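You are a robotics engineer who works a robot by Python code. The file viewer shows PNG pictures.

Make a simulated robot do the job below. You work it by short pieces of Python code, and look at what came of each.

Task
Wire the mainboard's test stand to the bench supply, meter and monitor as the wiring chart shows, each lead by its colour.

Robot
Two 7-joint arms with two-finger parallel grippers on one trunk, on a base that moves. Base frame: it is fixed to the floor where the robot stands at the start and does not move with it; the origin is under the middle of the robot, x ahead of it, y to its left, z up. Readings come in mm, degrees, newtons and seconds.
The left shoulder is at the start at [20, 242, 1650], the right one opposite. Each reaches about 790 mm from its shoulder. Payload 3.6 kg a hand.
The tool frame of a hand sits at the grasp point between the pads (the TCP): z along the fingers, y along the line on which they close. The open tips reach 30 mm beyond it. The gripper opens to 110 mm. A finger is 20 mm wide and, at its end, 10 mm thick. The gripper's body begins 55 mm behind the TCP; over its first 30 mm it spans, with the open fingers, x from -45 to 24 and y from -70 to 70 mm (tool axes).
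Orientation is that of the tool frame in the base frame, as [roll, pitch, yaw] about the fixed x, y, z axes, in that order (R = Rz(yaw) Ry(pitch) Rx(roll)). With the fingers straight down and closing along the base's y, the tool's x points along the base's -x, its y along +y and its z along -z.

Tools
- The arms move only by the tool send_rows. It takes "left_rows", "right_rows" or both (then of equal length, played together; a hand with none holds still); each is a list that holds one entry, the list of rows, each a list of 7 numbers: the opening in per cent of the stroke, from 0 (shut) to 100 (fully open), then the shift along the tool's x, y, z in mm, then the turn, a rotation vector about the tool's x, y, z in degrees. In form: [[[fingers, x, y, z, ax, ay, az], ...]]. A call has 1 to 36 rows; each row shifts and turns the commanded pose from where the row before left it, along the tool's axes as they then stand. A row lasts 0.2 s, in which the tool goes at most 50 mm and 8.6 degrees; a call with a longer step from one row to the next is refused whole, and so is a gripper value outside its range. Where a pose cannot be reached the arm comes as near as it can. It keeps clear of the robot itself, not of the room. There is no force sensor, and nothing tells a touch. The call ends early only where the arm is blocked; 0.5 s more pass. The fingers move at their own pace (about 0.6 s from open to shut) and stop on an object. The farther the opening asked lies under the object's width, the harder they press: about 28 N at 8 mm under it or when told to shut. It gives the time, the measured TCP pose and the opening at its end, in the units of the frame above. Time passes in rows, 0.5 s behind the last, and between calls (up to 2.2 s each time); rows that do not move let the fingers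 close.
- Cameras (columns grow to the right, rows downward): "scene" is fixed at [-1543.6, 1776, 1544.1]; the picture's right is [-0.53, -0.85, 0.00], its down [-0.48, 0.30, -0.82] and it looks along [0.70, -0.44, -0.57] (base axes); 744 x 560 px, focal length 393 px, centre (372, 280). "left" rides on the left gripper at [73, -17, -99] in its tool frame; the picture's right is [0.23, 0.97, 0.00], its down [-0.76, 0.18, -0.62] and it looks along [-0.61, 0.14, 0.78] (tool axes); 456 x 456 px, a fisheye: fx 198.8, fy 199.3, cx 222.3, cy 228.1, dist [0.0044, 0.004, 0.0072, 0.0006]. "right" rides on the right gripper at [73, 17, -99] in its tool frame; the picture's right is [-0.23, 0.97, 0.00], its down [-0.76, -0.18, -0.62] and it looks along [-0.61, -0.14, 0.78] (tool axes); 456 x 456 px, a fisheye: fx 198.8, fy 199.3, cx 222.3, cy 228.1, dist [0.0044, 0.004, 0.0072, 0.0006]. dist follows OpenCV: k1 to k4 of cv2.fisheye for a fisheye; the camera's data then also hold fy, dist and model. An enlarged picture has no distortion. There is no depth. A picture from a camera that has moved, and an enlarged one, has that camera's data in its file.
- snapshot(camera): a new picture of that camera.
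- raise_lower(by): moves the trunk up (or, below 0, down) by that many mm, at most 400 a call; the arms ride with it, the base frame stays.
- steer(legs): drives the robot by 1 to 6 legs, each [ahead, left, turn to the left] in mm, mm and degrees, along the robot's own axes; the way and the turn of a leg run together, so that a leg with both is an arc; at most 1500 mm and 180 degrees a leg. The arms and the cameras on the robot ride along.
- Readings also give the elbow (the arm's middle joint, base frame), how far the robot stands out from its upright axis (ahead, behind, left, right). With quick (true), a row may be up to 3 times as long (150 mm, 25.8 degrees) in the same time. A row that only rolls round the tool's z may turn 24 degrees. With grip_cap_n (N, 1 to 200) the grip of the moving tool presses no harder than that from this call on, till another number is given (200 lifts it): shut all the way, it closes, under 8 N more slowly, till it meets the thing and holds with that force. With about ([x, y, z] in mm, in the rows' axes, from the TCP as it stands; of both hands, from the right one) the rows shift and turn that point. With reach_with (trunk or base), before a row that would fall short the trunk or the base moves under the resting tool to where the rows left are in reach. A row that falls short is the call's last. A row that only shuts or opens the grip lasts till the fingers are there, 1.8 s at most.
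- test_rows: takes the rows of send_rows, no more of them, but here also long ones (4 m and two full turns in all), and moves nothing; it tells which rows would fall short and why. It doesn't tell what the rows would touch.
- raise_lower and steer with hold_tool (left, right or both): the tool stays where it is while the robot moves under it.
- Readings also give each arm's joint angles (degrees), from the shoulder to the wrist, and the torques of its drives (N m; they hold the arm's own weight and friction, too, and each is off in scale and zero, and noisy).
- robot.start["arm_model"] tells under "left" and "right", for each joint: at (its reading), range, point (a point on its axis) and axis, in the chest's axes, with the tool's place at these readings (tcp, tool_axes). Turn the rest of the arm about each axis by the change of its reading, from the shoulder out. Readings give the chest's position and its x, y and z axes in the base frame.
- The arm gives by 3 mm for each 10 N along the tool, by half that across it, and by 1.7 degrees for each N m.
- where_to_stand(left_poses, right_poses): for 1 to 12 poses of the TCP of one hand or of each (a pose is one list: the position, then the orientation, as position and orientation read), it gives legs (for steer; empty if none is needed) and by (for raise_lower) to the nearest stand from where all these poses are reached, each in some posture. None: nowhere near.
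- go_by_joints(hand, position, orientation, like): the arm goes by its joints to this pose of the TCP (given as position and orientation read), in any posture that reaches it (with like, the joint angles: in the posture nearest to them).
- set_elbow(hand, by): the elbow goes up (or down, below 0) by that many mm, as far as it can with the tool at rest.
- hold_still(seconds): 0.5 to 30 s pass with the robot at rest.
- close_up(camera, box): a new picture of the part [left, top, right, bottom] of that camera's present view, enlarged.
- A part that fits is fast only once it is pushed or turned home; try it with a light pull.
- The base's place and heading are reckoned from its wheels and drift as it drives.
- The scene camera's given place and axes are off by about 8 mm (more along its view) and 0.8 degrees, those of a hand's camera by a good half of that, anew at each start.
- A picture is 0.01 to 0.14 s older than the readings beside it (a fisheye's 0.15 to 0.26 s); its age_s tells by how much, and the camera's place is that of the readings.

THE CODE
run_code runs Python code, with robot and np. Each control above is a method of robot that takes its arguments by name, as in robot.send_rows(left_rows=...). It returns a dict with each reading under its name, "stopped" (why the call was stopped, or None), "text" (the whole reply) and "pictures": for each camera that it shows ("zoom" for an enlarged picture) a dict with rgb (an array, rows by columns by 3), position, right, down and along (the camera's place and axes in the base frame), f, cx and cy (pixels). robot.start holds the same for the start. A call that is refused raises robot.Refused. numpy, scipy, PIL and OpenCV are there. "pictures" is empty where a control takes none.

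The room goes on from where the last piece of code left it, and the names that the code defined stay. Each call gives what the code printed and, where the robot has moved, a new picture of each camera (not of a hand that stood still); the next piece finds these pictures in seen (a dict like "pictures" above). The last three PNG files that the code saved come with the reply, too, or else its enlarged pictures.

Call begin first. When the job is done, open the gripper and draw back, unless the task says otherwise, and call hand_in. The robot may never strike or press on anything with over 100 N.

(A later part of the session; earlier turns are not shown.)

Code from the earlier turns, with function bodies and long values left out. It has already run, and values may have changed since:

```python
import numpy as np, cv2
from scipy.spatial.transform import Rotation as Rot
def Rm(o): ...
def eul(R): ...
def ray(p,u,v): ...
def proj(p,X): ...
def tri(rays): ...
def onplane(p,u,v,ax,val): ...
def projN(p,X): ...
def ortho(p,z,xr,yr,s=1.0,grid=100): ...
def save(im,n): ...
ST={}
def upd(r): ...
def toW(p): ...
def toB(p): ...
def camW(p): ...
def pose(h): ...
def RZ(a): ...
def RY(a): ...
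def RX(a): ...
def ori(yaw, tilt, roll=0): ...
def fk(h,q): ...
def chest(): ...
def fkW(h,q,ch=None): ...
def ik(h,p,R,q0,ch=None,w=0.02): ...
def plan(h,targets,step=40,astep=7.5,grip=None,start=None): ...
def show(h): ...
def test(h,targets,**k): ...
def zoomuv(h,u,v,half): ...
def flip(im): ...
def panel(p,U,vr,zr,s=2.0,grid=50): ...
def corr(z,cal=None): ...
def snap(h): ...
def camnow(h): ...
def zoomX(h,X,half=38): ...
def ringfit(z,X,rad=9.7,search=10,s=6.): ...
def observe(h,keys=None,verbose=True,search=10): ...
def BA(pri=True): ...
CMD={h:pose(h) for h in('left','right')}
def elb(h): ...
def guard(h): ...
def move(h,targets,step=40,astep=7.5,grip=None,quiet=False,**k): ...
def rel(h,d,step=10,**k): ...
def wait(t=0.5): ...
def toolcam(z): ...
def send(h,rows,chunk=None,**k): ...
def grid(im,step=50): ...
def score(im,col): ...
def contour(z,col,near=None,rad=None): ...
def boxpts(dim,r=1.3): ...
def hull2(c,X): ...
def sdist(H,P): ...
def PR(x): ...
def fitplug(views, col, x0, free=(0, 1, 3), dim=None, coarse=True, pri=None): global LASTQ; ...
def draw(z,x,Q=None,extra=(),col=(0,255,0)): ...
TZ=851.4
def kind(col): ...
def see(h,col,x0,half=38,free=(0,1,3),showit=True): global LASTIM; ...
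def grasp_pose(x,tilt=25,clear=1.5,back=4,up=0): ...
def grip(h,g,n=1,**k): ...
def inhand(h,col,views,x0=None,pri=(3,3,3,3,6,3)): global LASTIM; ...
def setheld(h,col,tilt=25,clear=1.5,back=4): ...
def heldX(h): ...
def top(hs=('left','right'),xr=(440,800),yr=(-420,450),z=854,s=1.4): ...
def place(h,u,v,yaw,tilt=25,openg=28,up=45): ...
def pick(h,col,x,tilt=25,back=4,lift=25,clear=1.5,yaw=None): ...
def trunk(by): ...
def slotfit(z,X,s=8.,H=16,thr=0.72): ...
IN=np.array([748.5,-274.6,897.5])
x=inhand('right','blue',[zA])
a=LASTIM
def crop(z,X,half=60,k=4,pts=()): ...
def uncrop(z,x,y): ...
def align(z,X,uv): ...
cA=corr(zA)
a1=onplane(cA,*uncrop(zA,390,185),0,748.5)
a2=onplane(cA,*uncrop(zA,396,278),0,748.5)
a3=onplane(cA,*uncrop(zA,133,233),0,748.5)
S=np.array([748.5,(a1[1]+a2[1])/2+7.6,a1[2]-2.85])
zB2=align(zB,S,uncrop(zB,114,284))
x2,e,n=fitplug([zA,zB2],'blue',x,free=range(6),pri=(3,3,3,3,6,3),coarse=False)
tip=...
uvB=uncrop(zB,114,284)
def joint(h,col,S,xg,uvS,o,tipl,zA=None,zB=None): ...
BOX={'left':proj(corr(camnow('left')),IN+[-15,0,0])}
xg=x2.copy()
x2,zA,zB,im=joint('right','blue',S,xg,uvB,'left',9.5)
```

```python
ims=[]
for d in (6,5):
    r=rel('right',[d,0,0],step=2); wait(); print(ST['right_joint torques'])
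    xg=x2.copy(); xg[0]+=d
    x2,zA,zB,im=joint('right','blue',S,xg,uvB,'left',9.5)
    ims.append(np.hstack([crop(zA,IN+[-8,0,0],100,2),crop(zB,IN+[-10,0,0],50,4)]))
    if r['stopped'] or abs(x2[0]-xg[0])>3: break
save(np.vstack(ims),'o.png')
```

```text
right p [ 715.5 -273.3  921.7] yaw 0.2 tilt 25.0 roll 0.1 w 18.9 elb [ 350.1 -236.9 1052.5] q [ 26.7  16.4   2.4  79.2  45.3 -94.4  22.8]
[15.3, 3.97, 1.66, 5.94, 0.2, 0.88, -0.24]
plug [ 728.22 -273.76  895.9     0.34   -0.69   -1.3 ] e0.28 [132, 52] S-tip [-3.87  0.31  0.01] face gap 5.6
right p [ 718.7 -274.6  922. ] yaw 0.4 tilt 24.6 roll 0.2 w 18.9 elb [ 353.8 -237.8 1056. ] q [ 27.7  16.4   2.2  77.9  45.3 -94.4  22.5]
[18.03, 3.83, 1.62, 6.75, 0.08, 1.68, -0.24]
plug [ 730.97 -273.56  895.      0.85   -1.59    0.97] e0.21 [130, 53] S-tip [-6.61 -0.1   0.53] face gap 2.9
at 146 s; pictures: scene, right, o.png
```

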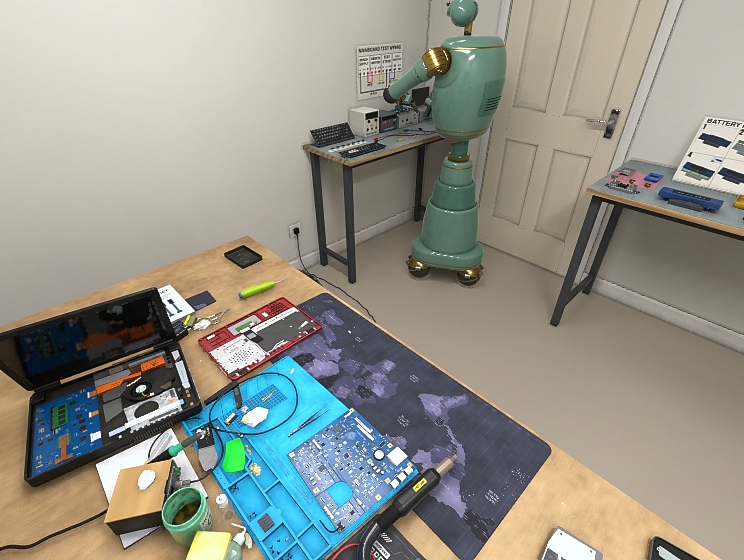

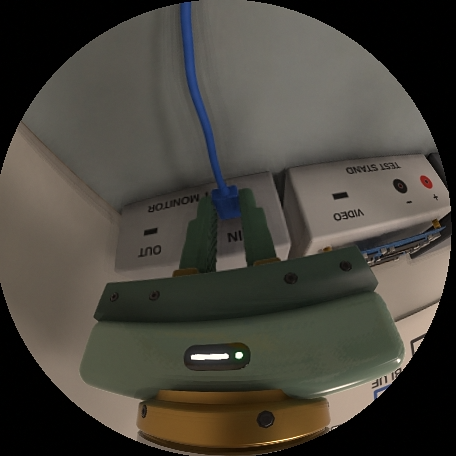

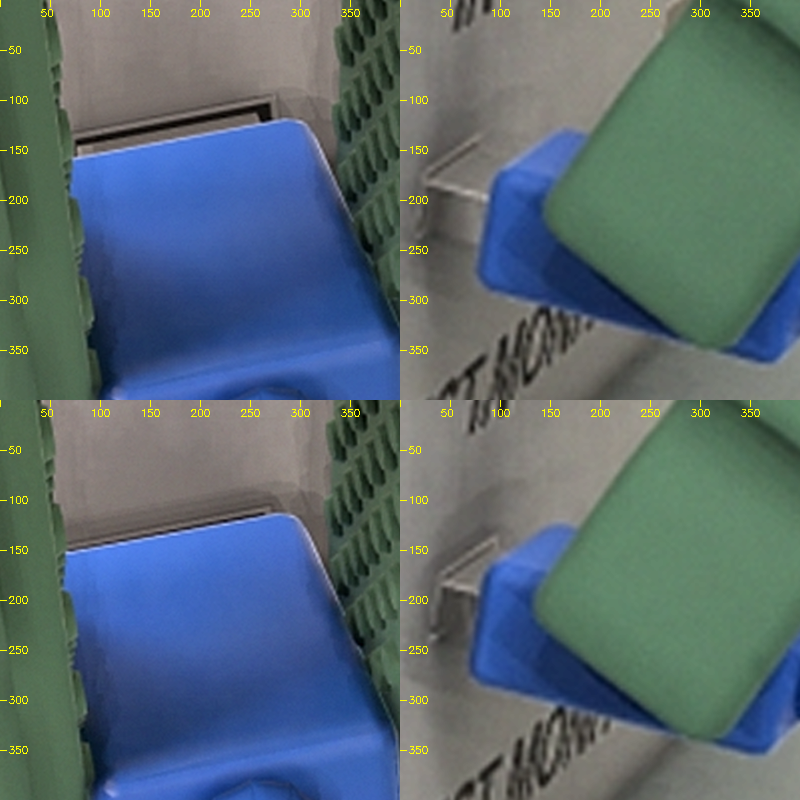

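```python
def jac(h):
    q=np.array(ST[h+'_joint angles']); J=np.zeros((3,7)); ch=chest()
    def P(q): p,R,_=fkW(h,q,ch); return p+R@np.array([0,0,28.])
    for i in range(7):
        d=np.zeros(7); d[i]=0.05; J[:,i]=(P(q+d)-P(q-d))/np.radians(0.1)/1000
    return J
def tq(h): return np.array(ST[h+'_joint torques'])
def force(h,t0):
    w=np.array([1,1,1,1.5,3,3,3]); return np.linalg.lstsq(jac(h).T*w[:,None],(tq(h)-t0)*w,rcond=None)[0]
t0=np.array([15.3,3.97,1.66,5.94,0.2,0.88,-0.24]); print(force('right',t0))
ims=[]
for d in (3,3):
    r=rel('right',[d,0,0],step=1.5); wait(); print(ST['right_joint torques'],force('right',t0))
    xg=x2.copy(); xg[0]+=d/2
    x2,zA,zB,im=joint('right','blue',S,xg,uvB,'left',9.5)
    ims.append(np.hstack([crop(zA,IN+[-8,0,0],100,2),crop(zB,IN+[-10,0,0],50,4)]))
    if r['stopped'] or force('right',t0)[0]>18: break
save(np.vstack(ims),'o.png')
```

```text
[ 5.8 -0.7 -0. ]
right p [ 721.9 -273.1  922.7] yaw 0.2 tilt 24.7 roll 0.1 w 18.9 elb [ 358.  -238.  1058.5] q [ 28.2  16.3   2.   77.1  45.  -94.   22.4]
[17.55, 3.63, 1.59, 6.23, 0.23, 1.52, -0.24] [ 5.2 -0.2 -0.8]
plug [ 734.59 -274.03  895.92    0.41   -0.72   -1.58] e0.30 [128, 52] S-tip [-10.24   0.56  -0.02] face gap -0.7
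right p [ 722.3 -274.5  922.2] yaw 0.3 tilt 24.4 roll 0.1 w 18.9 elb [ 360.3 -236.8 1059. ] q [ 28.8  16.3   1.8  76.3  45.  -94.   22.3]
[19.48, 3.4, 1.85, 7.3, 0.27, 2.28, -0.14] [ 9.4 -0.3 -0.1]
plug [ 735.78 -274.16  894.72    1.01   -1.      0.78] e0.20 [129, 52] S-tip [-11.42   0.43   1.06] face gap -1.9
at 149 s; pictures: scene, right, o.png
```

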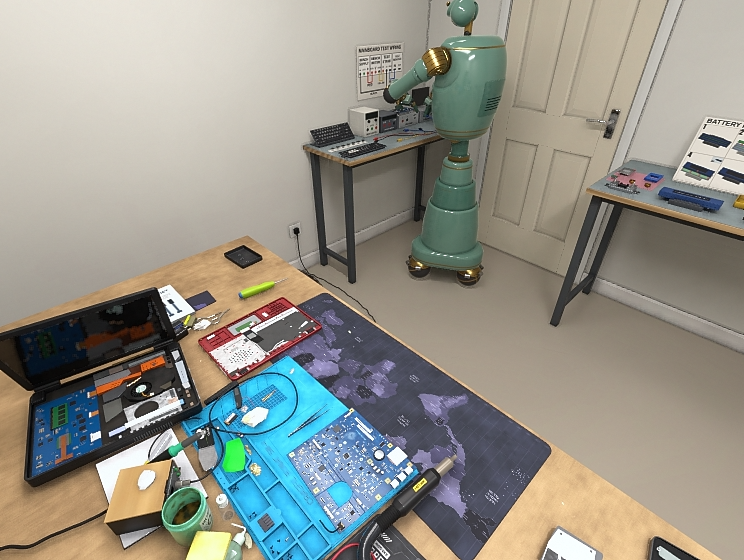

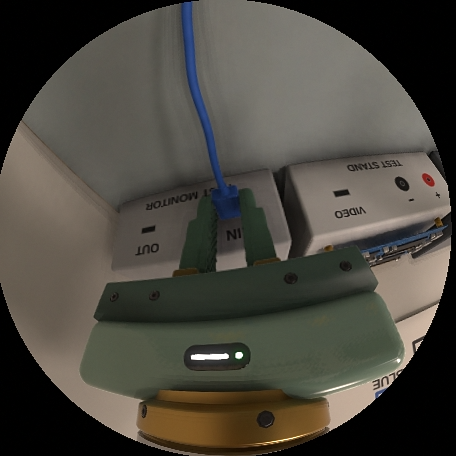

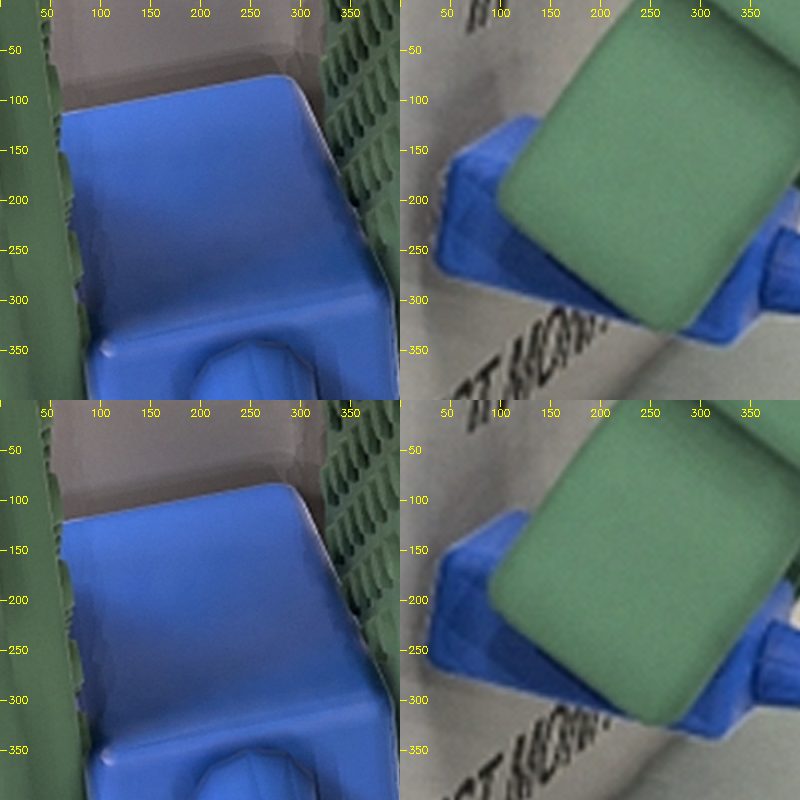

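```python
ims=[]
for d in (2.5,-8,-3,-2):
    r=rel('right',[d,0,0],step=1.5,quiet=True); wait(); print(d,pose('right')[0],CMD['right'][0],ST['right_joint torques'],force('right',t0))
    x2,zA,zB,im=joint('right','blue',S,x2,uvB,'left',9.5)
    ims.append(np.ascontiguousarray(flip(zB['rgb'])[150:330,130:370]))
save(cv2.resize(np.vstack([np.hstack(ims[:2]),np.hstack(ims[2:])]),None,fx=2.5,fy=2.5,interpolation=cv2.INTER_CUBIC),'o.png')
```

```text
2.5 [ 722.5 -274.7  922.3] [ 730.5 -274.   922. ] [20.98, 3.08, 1.75, 7.44, 0.31, 2.88, -0.09] [14.2 -0.5 -1.6]
plug [ 736.6  -274.24  895.46    0.46   -0.85   -1.81] e0.32 [131, 51] S-tip [-12.24   0.75   0.38] face gap -2.7
-8 [ 722.1 -274.5  921.9] [ 722.5 -274.   922. ] [16.92, 2.68, 0.95, 6.62, 0.55, 0.85, -0.19] [-1.5  2.1  2.8]
plug [ 734.54 -273.28  896.77    0.54   -0.03   -1.69] e0.29 [131, 51] S-tip [-10.19  -0.25  -0.58] face gap -0.7
-3 [ 721.5 -274.2  922.1] [ 719.5 -274.   922. ] [13.56, 2.88, 0.6, 5.54, 0.68, 0.08, -0.25] [-6.8  2.8  1.6]
plug [ 734.1  -275.18  895.15    1.     -0.85    1.26] e0.28 [131, 53] S-tip [-9.75  1.46  0.69] face gap -0.2
-2 [ 721.7 -273.9  922.7] [ 717.5 -274.   922. ] [11.91, 3.46, 1.35, 5.55, 0.42, -0.62, -0.29] [-12.4   2.2   3.6]
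plug [ 733.37 -273.24  897.34    0.42   -0.46   -1.69] e0.38 [131, 51] S-tip [-9.02 -0.24 -1.34] face gap 0.5
at 154 s; pictures: scene, o.png
```

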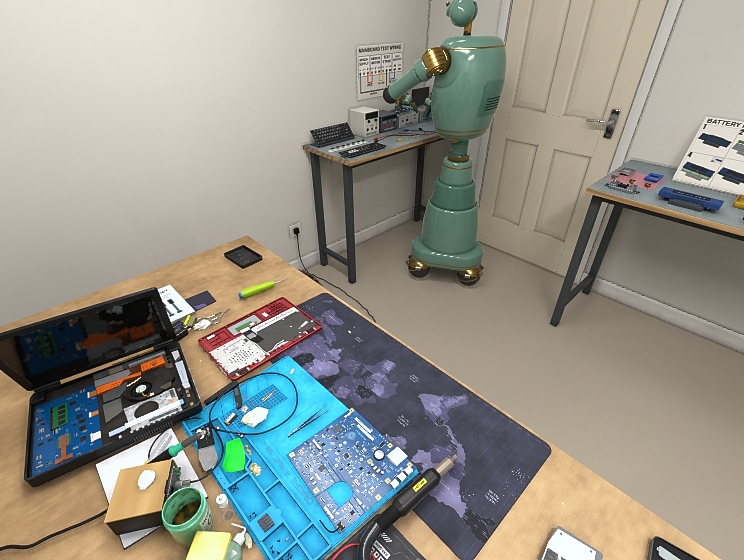

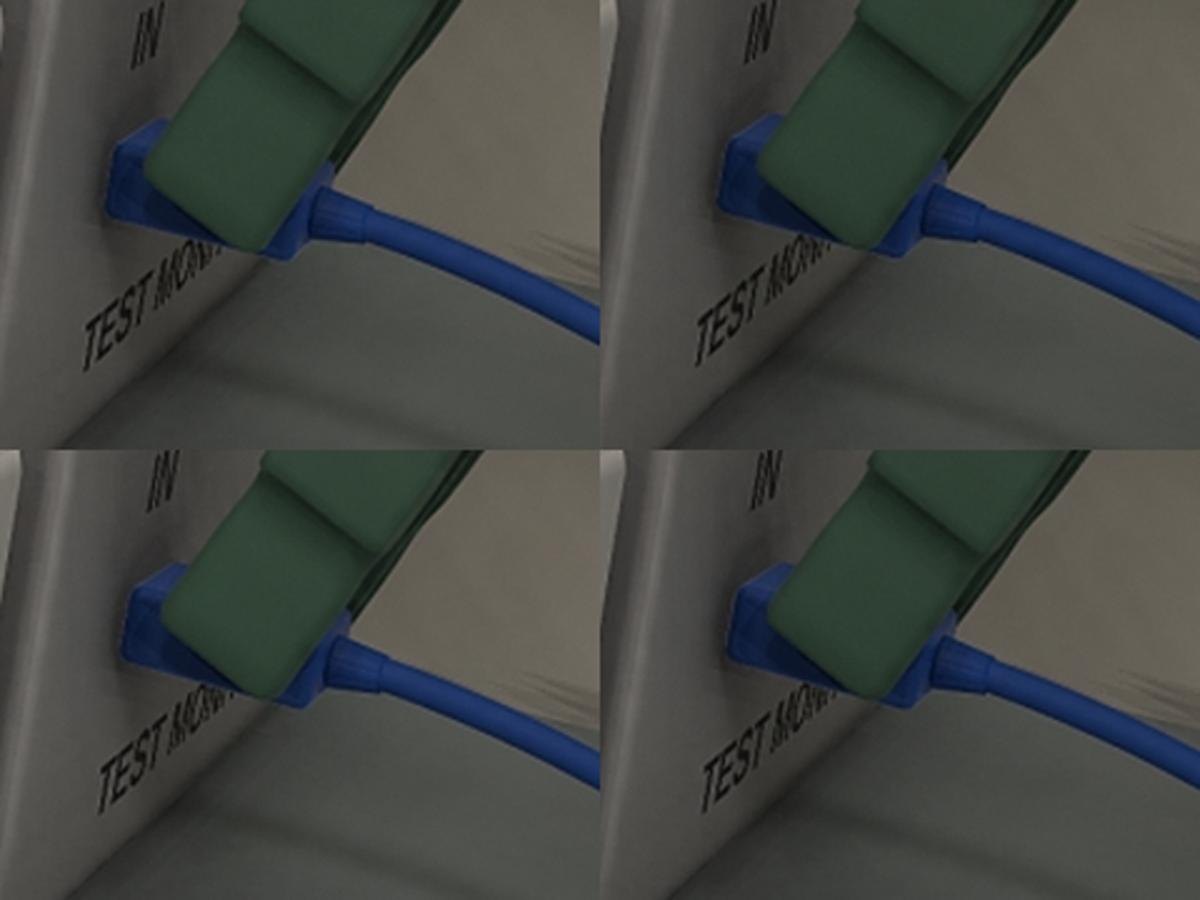

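```python
r=rel('right',[9,0,0],step=2,quiet=True); r=rel('right',[-4,0,0],step=2,quiet=True)
grip('right',30); r=rel('right',[-15,0,35],step=12); wait()
zB=zoomuv('left',*BOX['left'],38); a=flip(zB['rgb'])
r=move('right',([620,-220,1000],ori(0,25)))
r=move('left',[([600,130,1050],ori(-70,35)),([540,280,1070],ori(-50,25))]); wait()
save(top(),'p.png'); save(a,'o.png')
```

```text
right p [ 708.6 -274.4  959.7] yaw 0.2 tilt 25.1 roll -0.2 w 32.7 elb [ 348.9 -241.9 1052. ] q [  26.4   16.2    4.5   86.8   49.  -104.3   27.2]
right p [ 618.5 -222.8 1002.4] yaw 0.3 tilt 25.2 roll -0.1 w 32.7 elb [ 293.7 -203.5 1021. ] q [  14.5    8.9    7.6  115.7   56.9 -128.6   42.9]
left p [ 540.6  281.1 1069.9] yaw -49.8 tilt 25.1 roll -0.3 w 110.0 elb [ 351.8  594.9 1237.3] q [ 62.2  62.8 -71.4 132.9  89.2 -81.3  42.2]
at 164 s; pictures: scene, right, left, p.png, o.png
```

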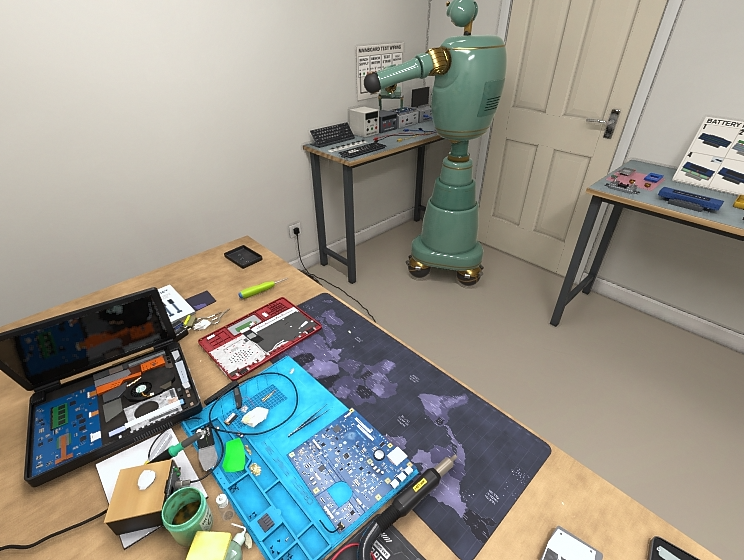

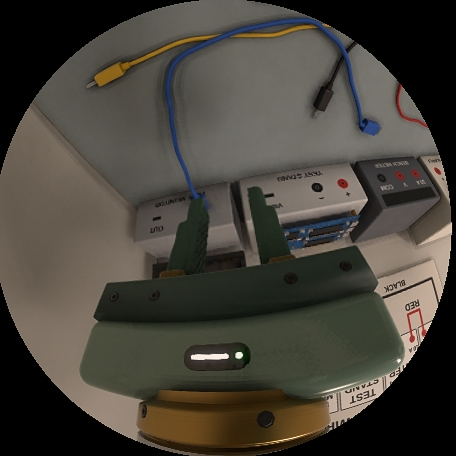

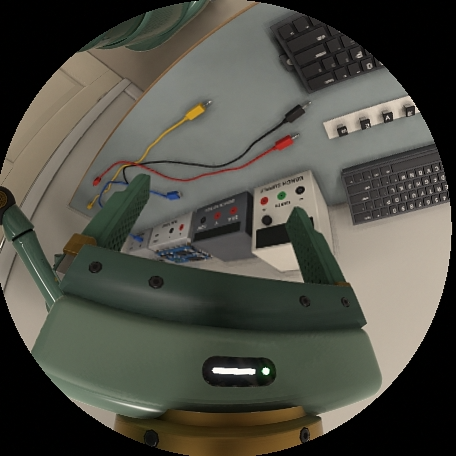

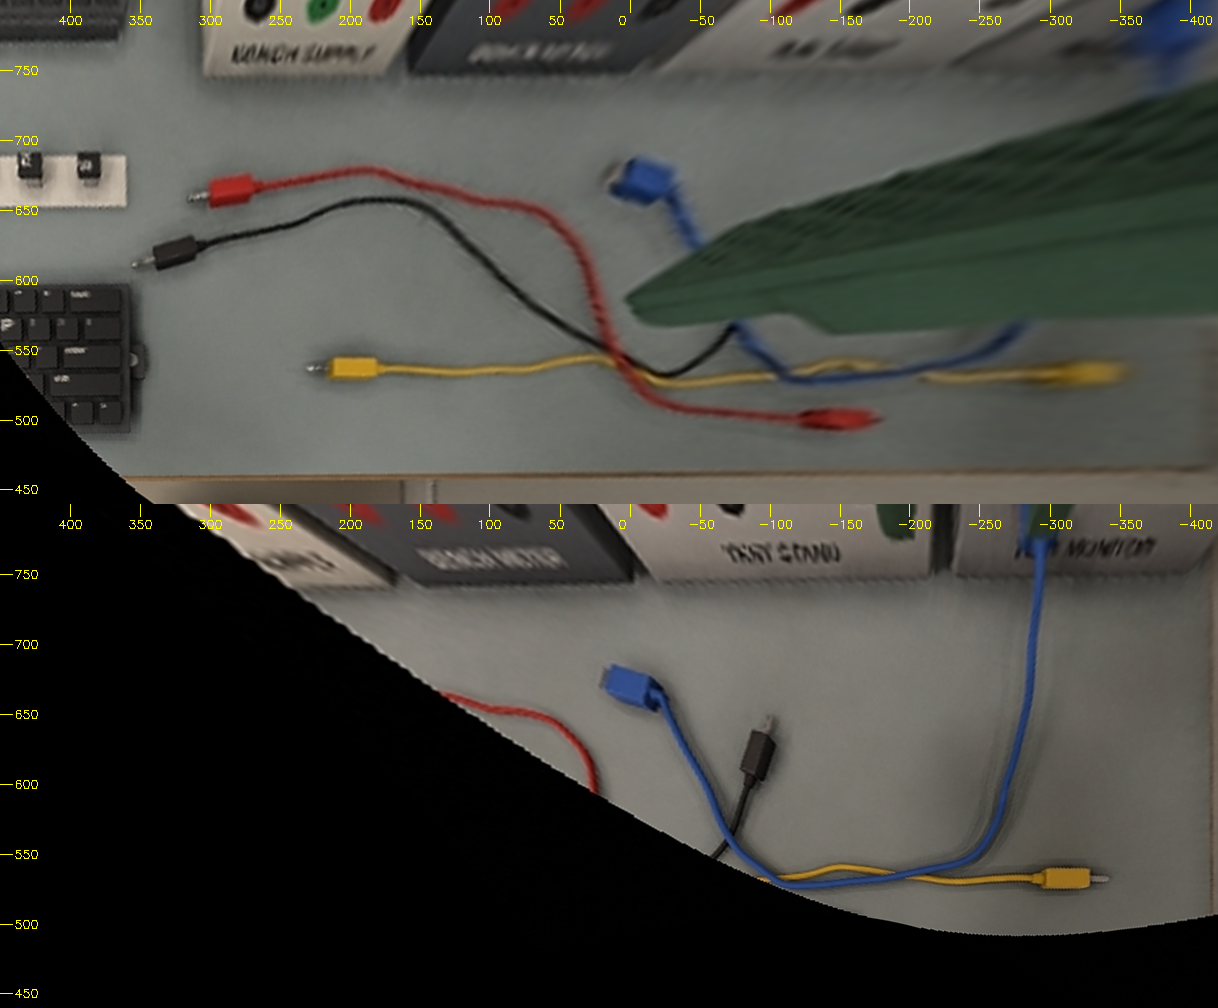

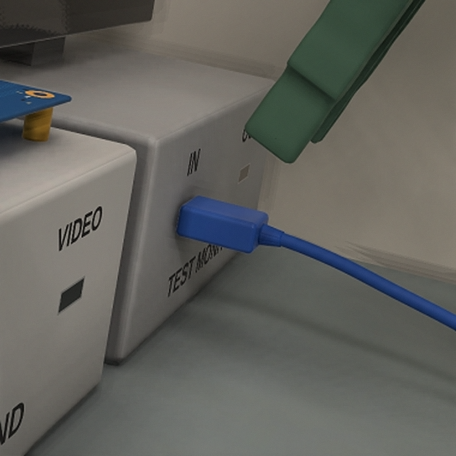

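```python
xb=np.array([668,-3,TZ+5.9,70,0,0])
z0=zoomX('right',xb[:3]); 
r=move('right',[([640,-90,990],ori(30,25)),grasp_pose(xb,up=45)],grip=33); wait(); print(ST['stands out'])
z1=zoomX('right',xb[:3]); z2=zoomX('left',xb[:3])
x,e,n=fitplug([z1],'blue',xb,free=(0,1,3,4,5)); print(x,e,n); a=flip(draw(z1,x,LASTQ[0]))
save(np.hstack([a,flip(draw(z2,x))]+([flip(draw(z0,x))] if z0 else [])),'o.png')
```

```text
right p [662.3 -13.1 930. ] yaw 70.5 tilt 25.0 roll -0.1 w 36.0 elb [ 363.2 -174.1 1045.7] q [  28.6    6.2  -19.2   84.5   68.6 -109.8  -12.9]
[549.0, 311.0, 573.0, 328.0]
[668.6  -4.3 857.3  72.6   0.7  -0.4  29.3  19.4  11.8] 0.07805692132036611 [235]
at 168 s; pictures: scene, right, o.png
```

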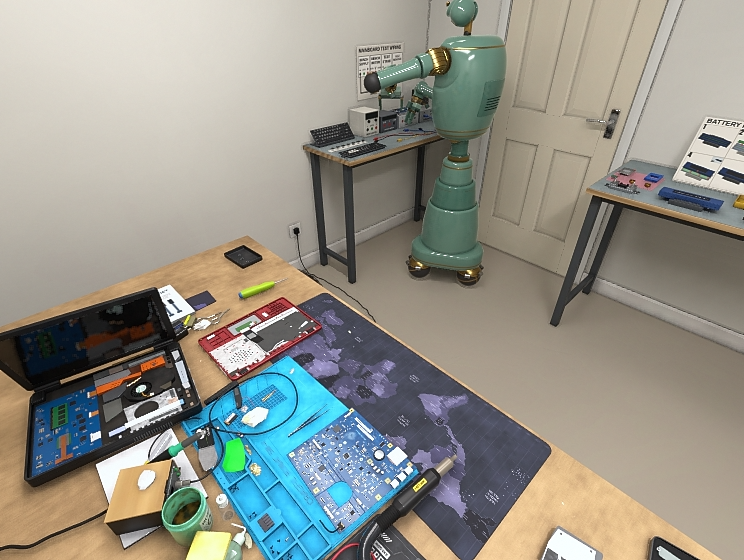

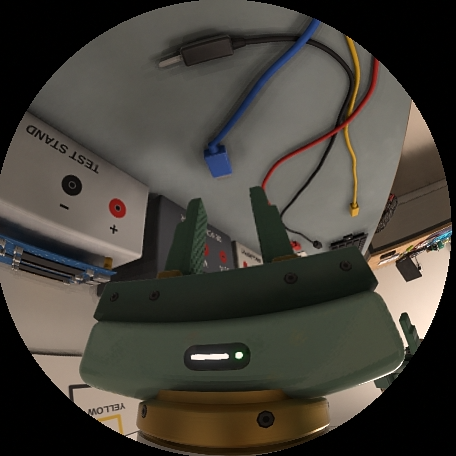

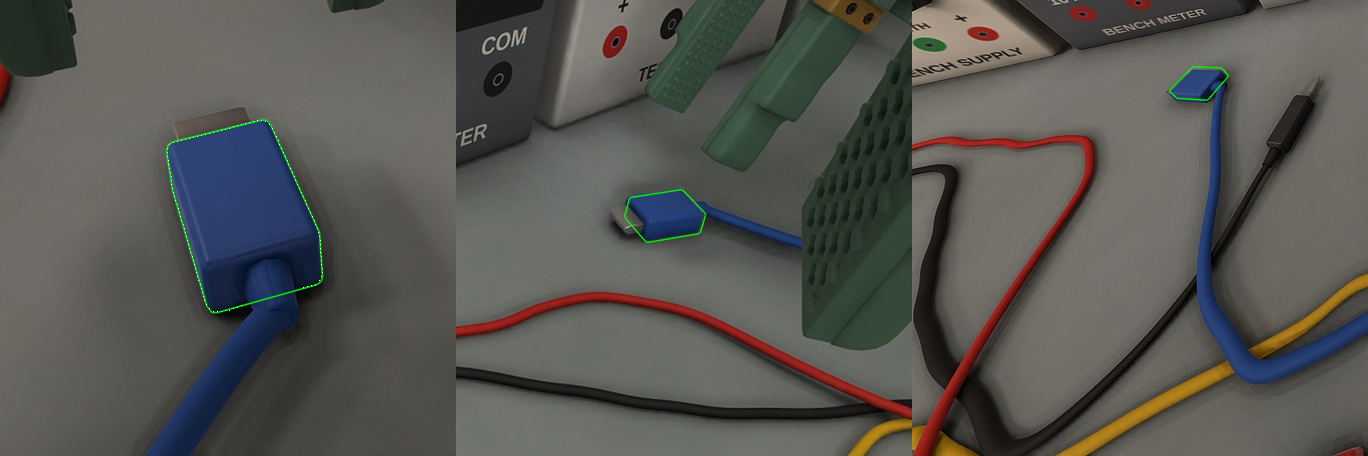

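```python
x[4:6]=0
x=pick('right','blue',x,lift=30)
assert 17<ST['right_grip_width']<21
r=move('right',[([665,-60,990],ori(45,25)),([675,-170,990],ori(0,25))],step=20); wait(); print(ST['stands out'])
save(top(),'p.png')
```

```text
see right blue [667.6  -4.9 857.3  72.3   0.    0. ] e0.25 [256]
corr [ 0.8  0.1 -4.5]
right p [665.6 -13.1 885.5] yaw 72.7 tilt 24.9 roll 0.0 w 36.0 elb [ 364.1 -170.4 1044.6] q [  28.5    5.4  -19.2   75.6   64.5 -100.7  -24. ]
width 19.0
inhand [668.24  -4.18 884.48  72.94 -12.82  -1.  ] tool [ 2.43  0.3  32.3 ] [  0.24 -12.92  -1.  ] e0.36 [147]
right p [ 673.8 -170.6  991.5] yaw 0.0 tilt 24.9 roll 0.0 w 19.0 elb [ 337.  -185.1 1035.1] q [  22.7    6.3   -1.7  103.4   47.5 -120.8   44.6]
[530.0, 311.0, 573.0, 325.0]
at 176 s; pictures: scene, right, o.png, p.png
```

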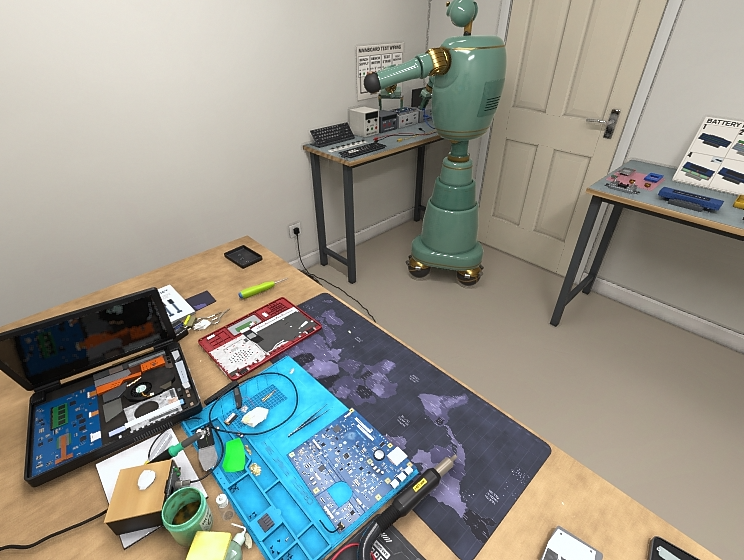

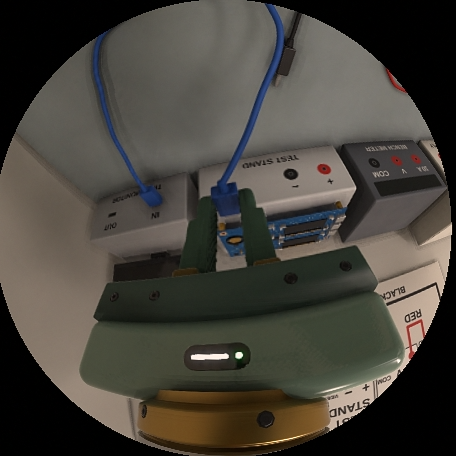

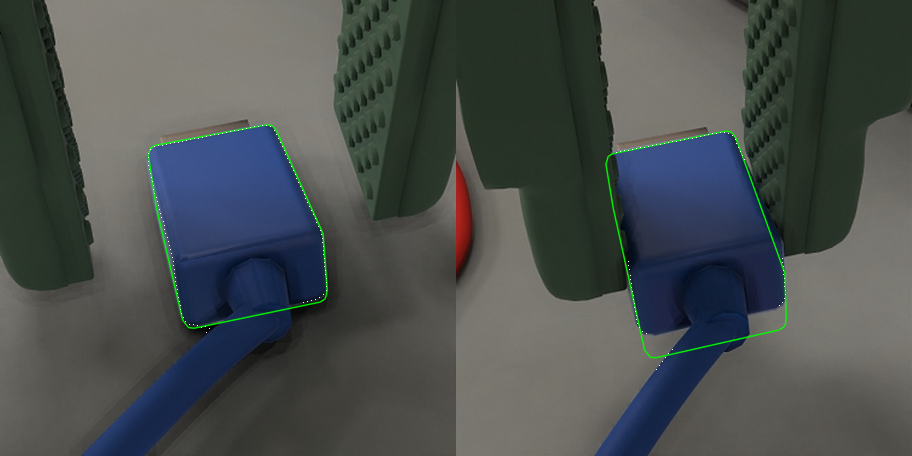

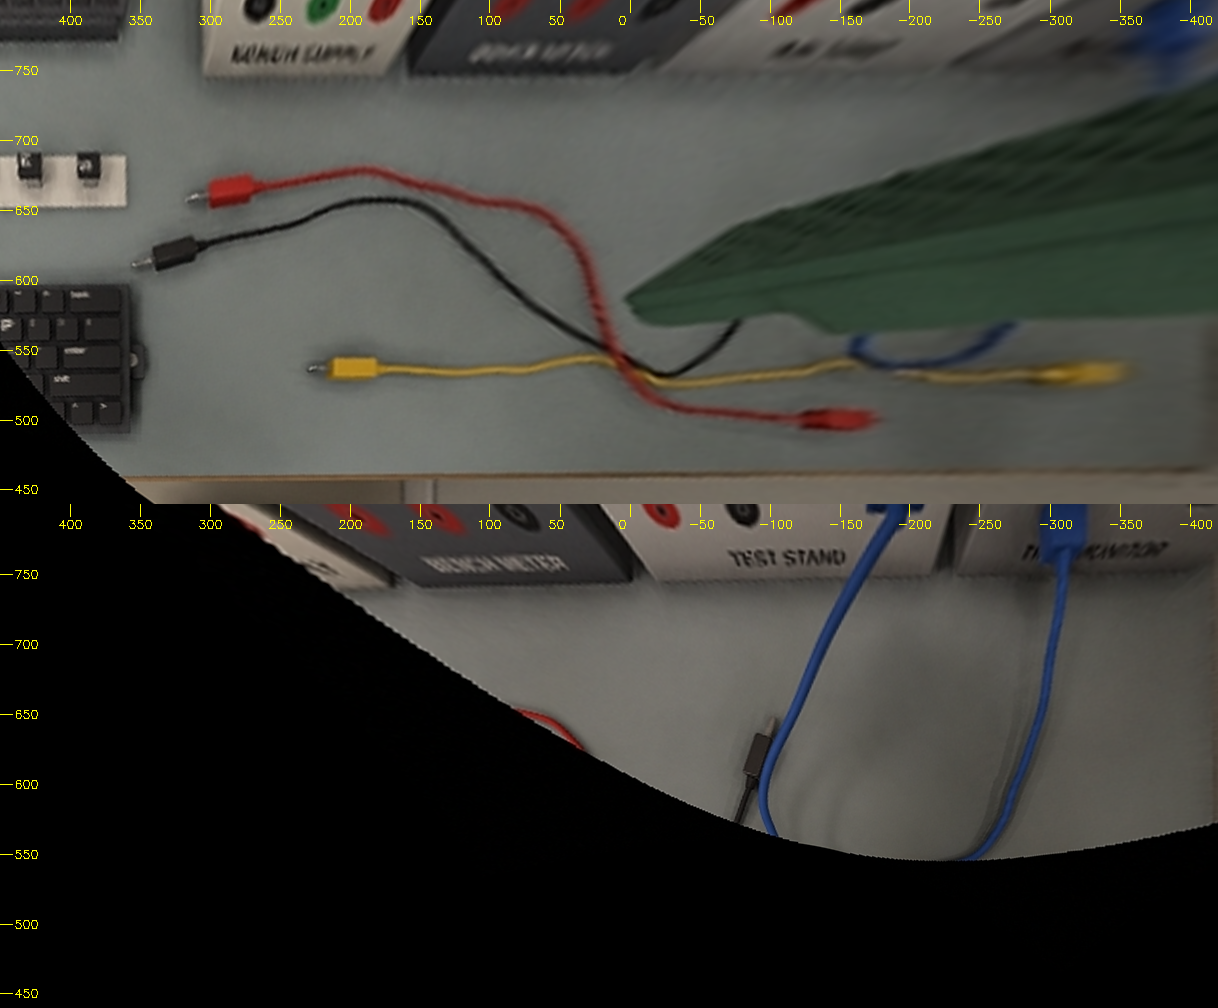

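```python
VID=np.array([747.8,-171.5,896.8])
r=move('right',[([680,-205,985],ori(10,25)),([680,-205,925],ori(10,25)),([690,-172,925],ori(0,25))],step=15)
r=move('left',[([600,170,1040],ori(-70,35)),([660,60,990],ori(-85,45))]); wait()
zA=zoomX('right',VID+[-35,0,0],38); BOX['left']=proj(corr(camnow('left')),VID+[-20,0,0]); zB=zoomuv('left',*BOX['left'],38)
uvB,im1=slotfit(zB,VID,thr=0.8)
p,R=pose('right'); xg=np.r_[p+R@np.array([1.8,0.5,29.5]),0,0,0]
x2,zA,zB,im=joint('right','blue',VID,xg,uvB,'left',9.5,zA,zB)
save(im,'o.png')
```

```text
right p [ 687.8 -173.2  927.6] yaw 0.1 tilt 25.0 roll 0.2 w 19.0 elb [ 328.  -191.1 1029.9] q [  21.1    7.7   -3.9   92.4   39.1 -102.1   36. ]
left p [661.9  57.2 987.9] yaw -85.2 tilt 44.9 roll -0.4 w 110.0 elb [ 456.2  403.3 1141. ] q [ 56.4  18.1 -68.1  77.2  99.8 -62.7 -25.5]
slot [ 747.8 -161.6  899.2] w 12.2 h 5.9 ang -1.3
plug [ 699.91 -171.72  898.63    0.72    0.41   -0.8 ] e0.21 [157, 68] S-tip [23.74 -0.09 -1.65] face gap 33.2
at 182 s; pictures: scene, right, left, o.png
```

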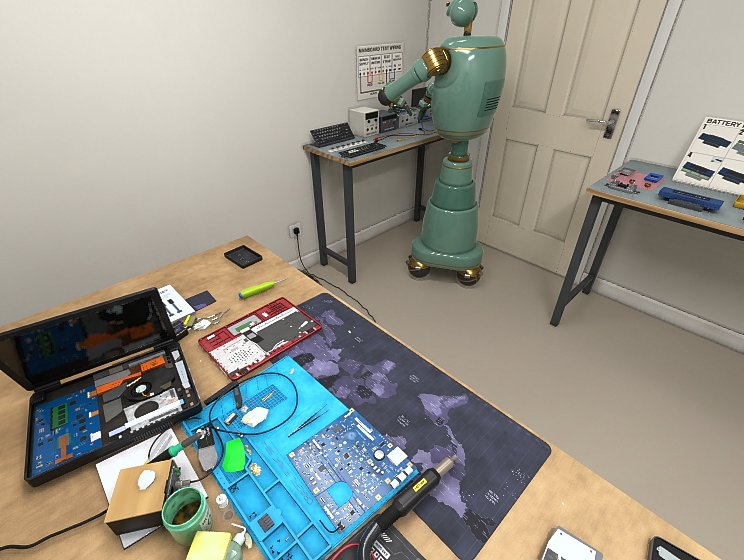

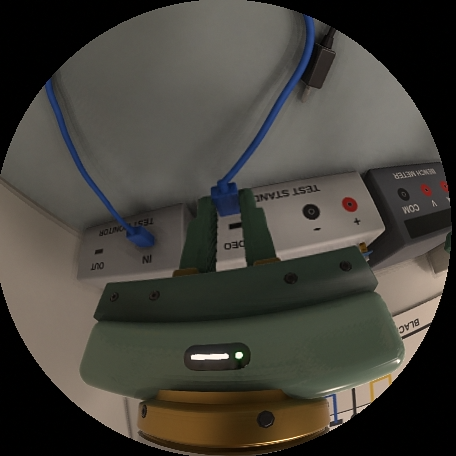

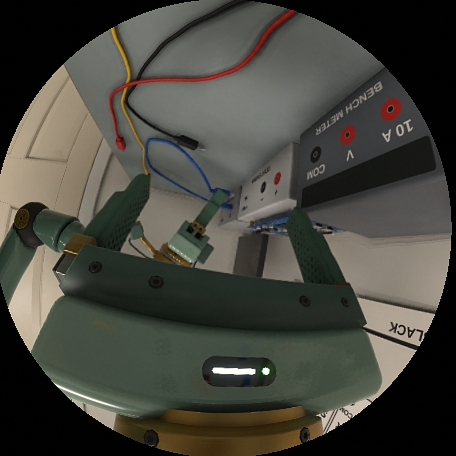

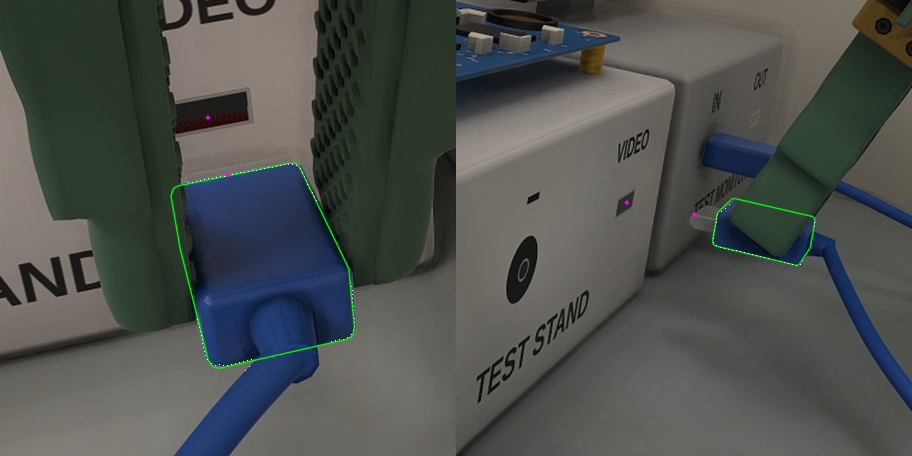

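```python
r=rel('right',[16,0,-1],step=5); wait(); t0=tq('right')
zA=zoomX('right',VID+[-22,0,0],38); zB=zoomuv('left',*BOX['left'],38)
uvB,im1=slotfit(zB,VID+[0,9,2],thr=0.8)
xg=x2.copy(); xg[0]+=16
x2,zA,zB,im=joint('right','blue',VID,xg,uvB,'left',9.5,zA,zB)
save(np.hstack([crop(zA,VID+[-8,0,0],100,3,[VID]),crop(align(zB,VID,uvB),VID+[-10,0,0],60,5,[VID])]),'o.png')
```

```text
right p [ 705.9 -171.8  924.7] yaw 0.2 tilt 24.9 roll 0.1 w 19.0 elb [ 343.  -187.  1038.1] q [ 24.2   7.7  -4.7  87.4  38.2 -99.7  35. ]
slot [ 747.8 -160.3  899.2] w 14.8 h 5.8 ang -0.4
plug [ 716.54 -172.45  896.78    1.51    0.65    2.14] e0.24 [153, 64] S-tip [7.12 0.32 0.3 ] face gap 16.6
at 183 s; pictures: scene, right, o.png
```

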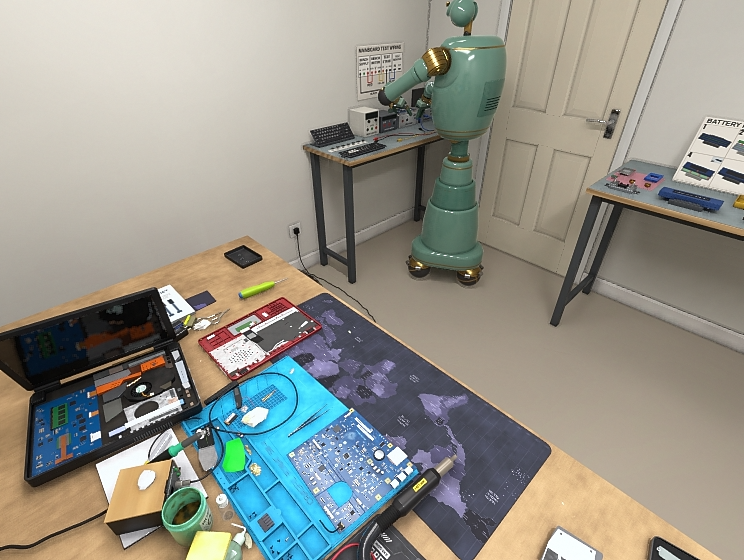

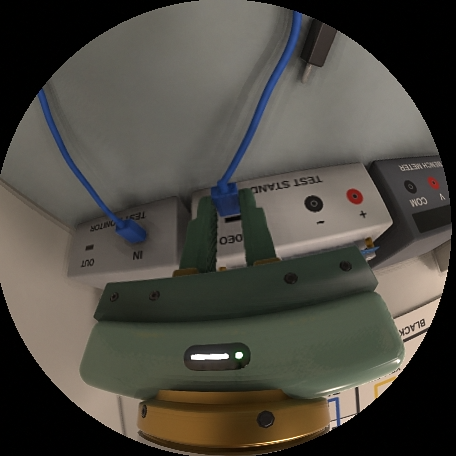

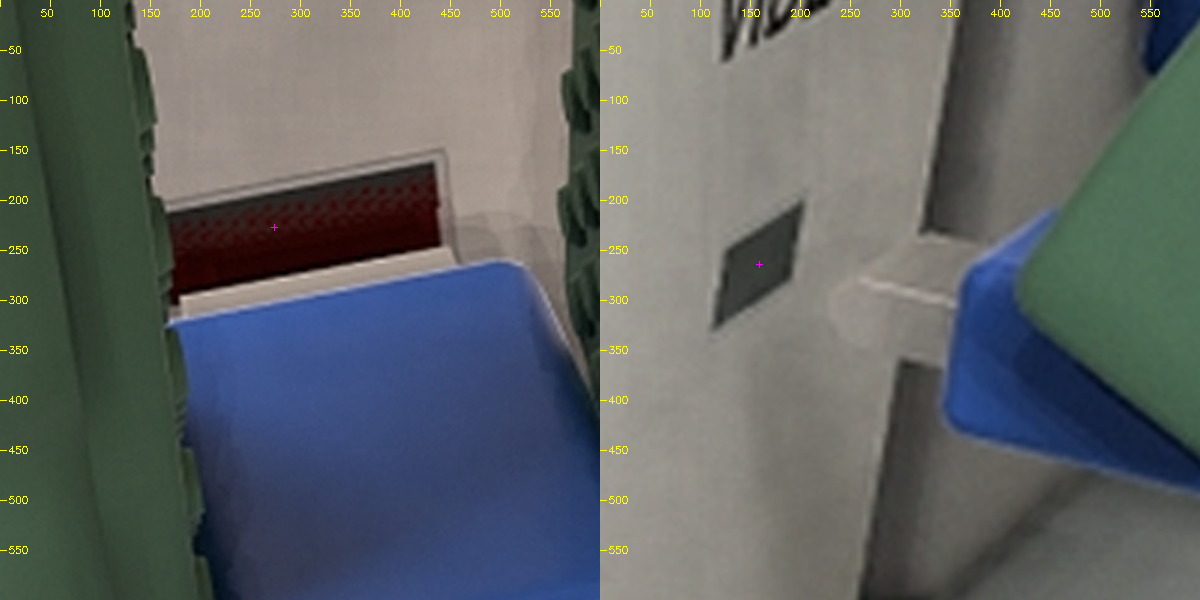

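```python
cA=corr(zA)
a1=onplane(cA,*uncrop(zA,434,163),0,VID[0]); a3=onplane(cA,*uncrop(zA,168,213),0,VID[0]); print(a1,a3)
S=np.array([VID[0],a1[1]+7.6,a1[2]-2.85]); print(S)
x2,zA,zB,im=joint('right','blue',S,x2,uvB,'left',9.5,zA,zB)
tip=x2[:3]+PR(x2)@np.array([24.15,0,0]); d=S-tip
r=rel('right',[5,np.clip(d[1],-1.2,1.2),np.clip(d[2],-1,1)],step=3); wait(); t0=tq('right')
xg=x2.copy(); xg[0]+=5
x2,zA,zB,im=joint('right','blue',S,xg,uvB,'left',9.5)
save(np.hstack([crop(zA,VID+[-8,0,0],100,3,[S]),crop(align(zB,VID,uvB),VID+[-10,0,0],60,5,[VID])]),'o.png')
```

```text
[ 747.8 -180.5  898.9] [ 747.8 -166.   898.8]
[ 747.8 -172.9  896.1]
plug [ 716.36 -172.43  896.79    1.34    0.63    1.21] e0.12 [153, 63] S-tip [ 7.3  -1.04 -0.47] face gap 16.8
right p [ 710.3 -172.6  925. ] yaw 0.1 tilt 24.9 roll 0.2 w 19.0 elb [ 349.3 -191.7 1039.7] q [ 25.    7.8  -4.9  86.3  38.1 -99.1  34.7]
plug [ 720.75 -170.92  898.32    0.3     0.37   -5.11] e0.43 [153, 65] S-tip [ 2.9  -2.11 -2.11] face gap 12.4
at 185 s; pictures: scene, right, o.png
```

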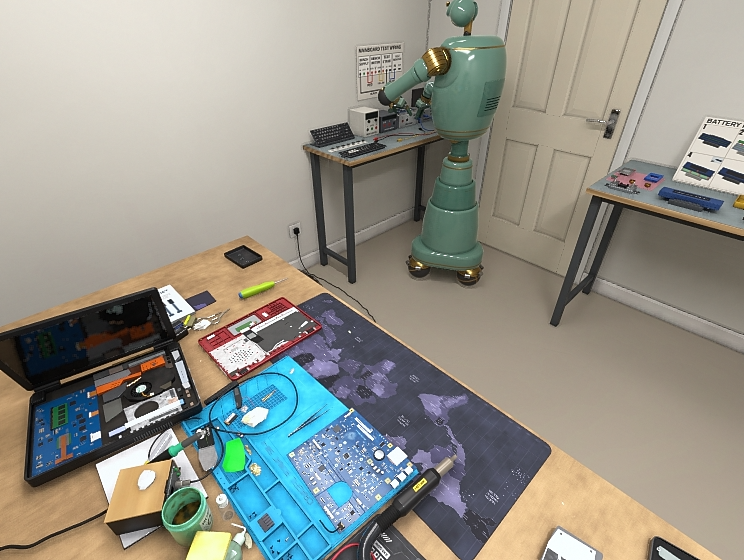

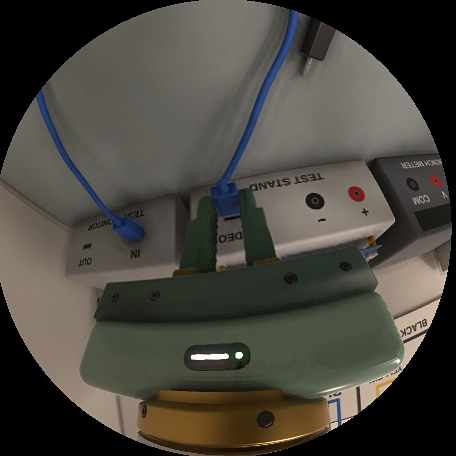

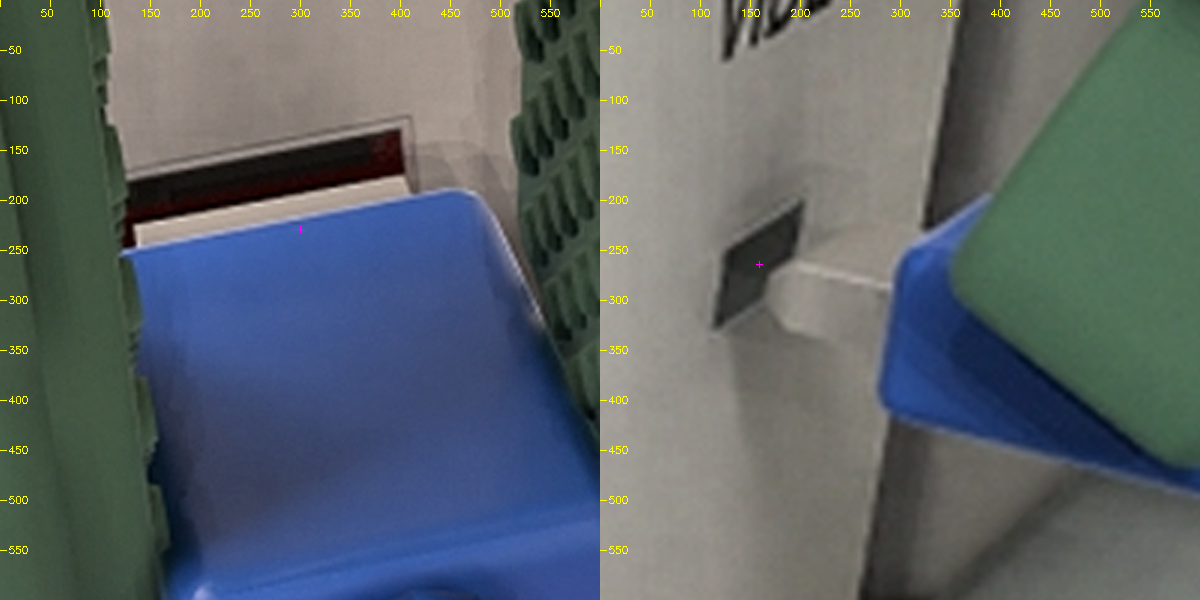

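```python
def strip(ims,n=3):
    ims=list(ims)
    while len(ims)%n: ims.append(np.zeros_like(ims[0]))
    return np.vstack([np.hstack(ims[i:i+n]) for i in range(0,len(ims),n)])
def side(o,uv,half=70,k=3):
    z=zoomuv(o,*BOX[o],38); M=np.array([[-k,0,k*(uv[0]+half*0.6)],[0,-k,k*(uv[1]+half)]],float)
    im=cv2.warpAffine(z['rgb'],M,(2*half*k,2*half*k),flags=cv2.INTER_CUBIC)
    return np.clip(im.astype(float)*min(2.0,150/np.percentile(im,90)),0,255).astype('u1')
def push(h,o,steps,uv,fmax=13,half=70,k=3):
    ims=[]
    for d in steps:
        r=rel(h,[d,0,0],step=2,quiet=True); wait(); F=force(h,t0)
        print(d,'pose',pose(h)[0],'cmd',CMD[h][0],'F',F); ims.append(side(o,uv,half,k))
        if r['stopped'] or F[0]>fmax: break
    save(strip(ims),'o.png')
push('right','left',[5,4,3,3,2,2],uvB)
```

```text
5 pose [ 714.7 -173.1  925.5] cmd [ 716.  -173.   923.5] F [ 3.2 -1.6  1.3]
4 pose [ 716.5 -173.   924.7] cmd [ 720.  -173.   923.5] F [ 8.6 -2.  -0.2]
3 pose [ 719.8 -171.8  925. ] cmd [ 723.  -173.   923.5] F [11.8 -1.4  1.5]
3 pose [ 723.9 -171.8  926. ] cmd [ 726.  -173.   923.5] F [ 9.8 -2.6  2.4]
2 pose [ 723.9 -171.7  926.1] cmd [ 728.  -173.   923.5] F [13.3 -1.7  1.4]
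at 191 s; pictures: scene, right, o.png
```

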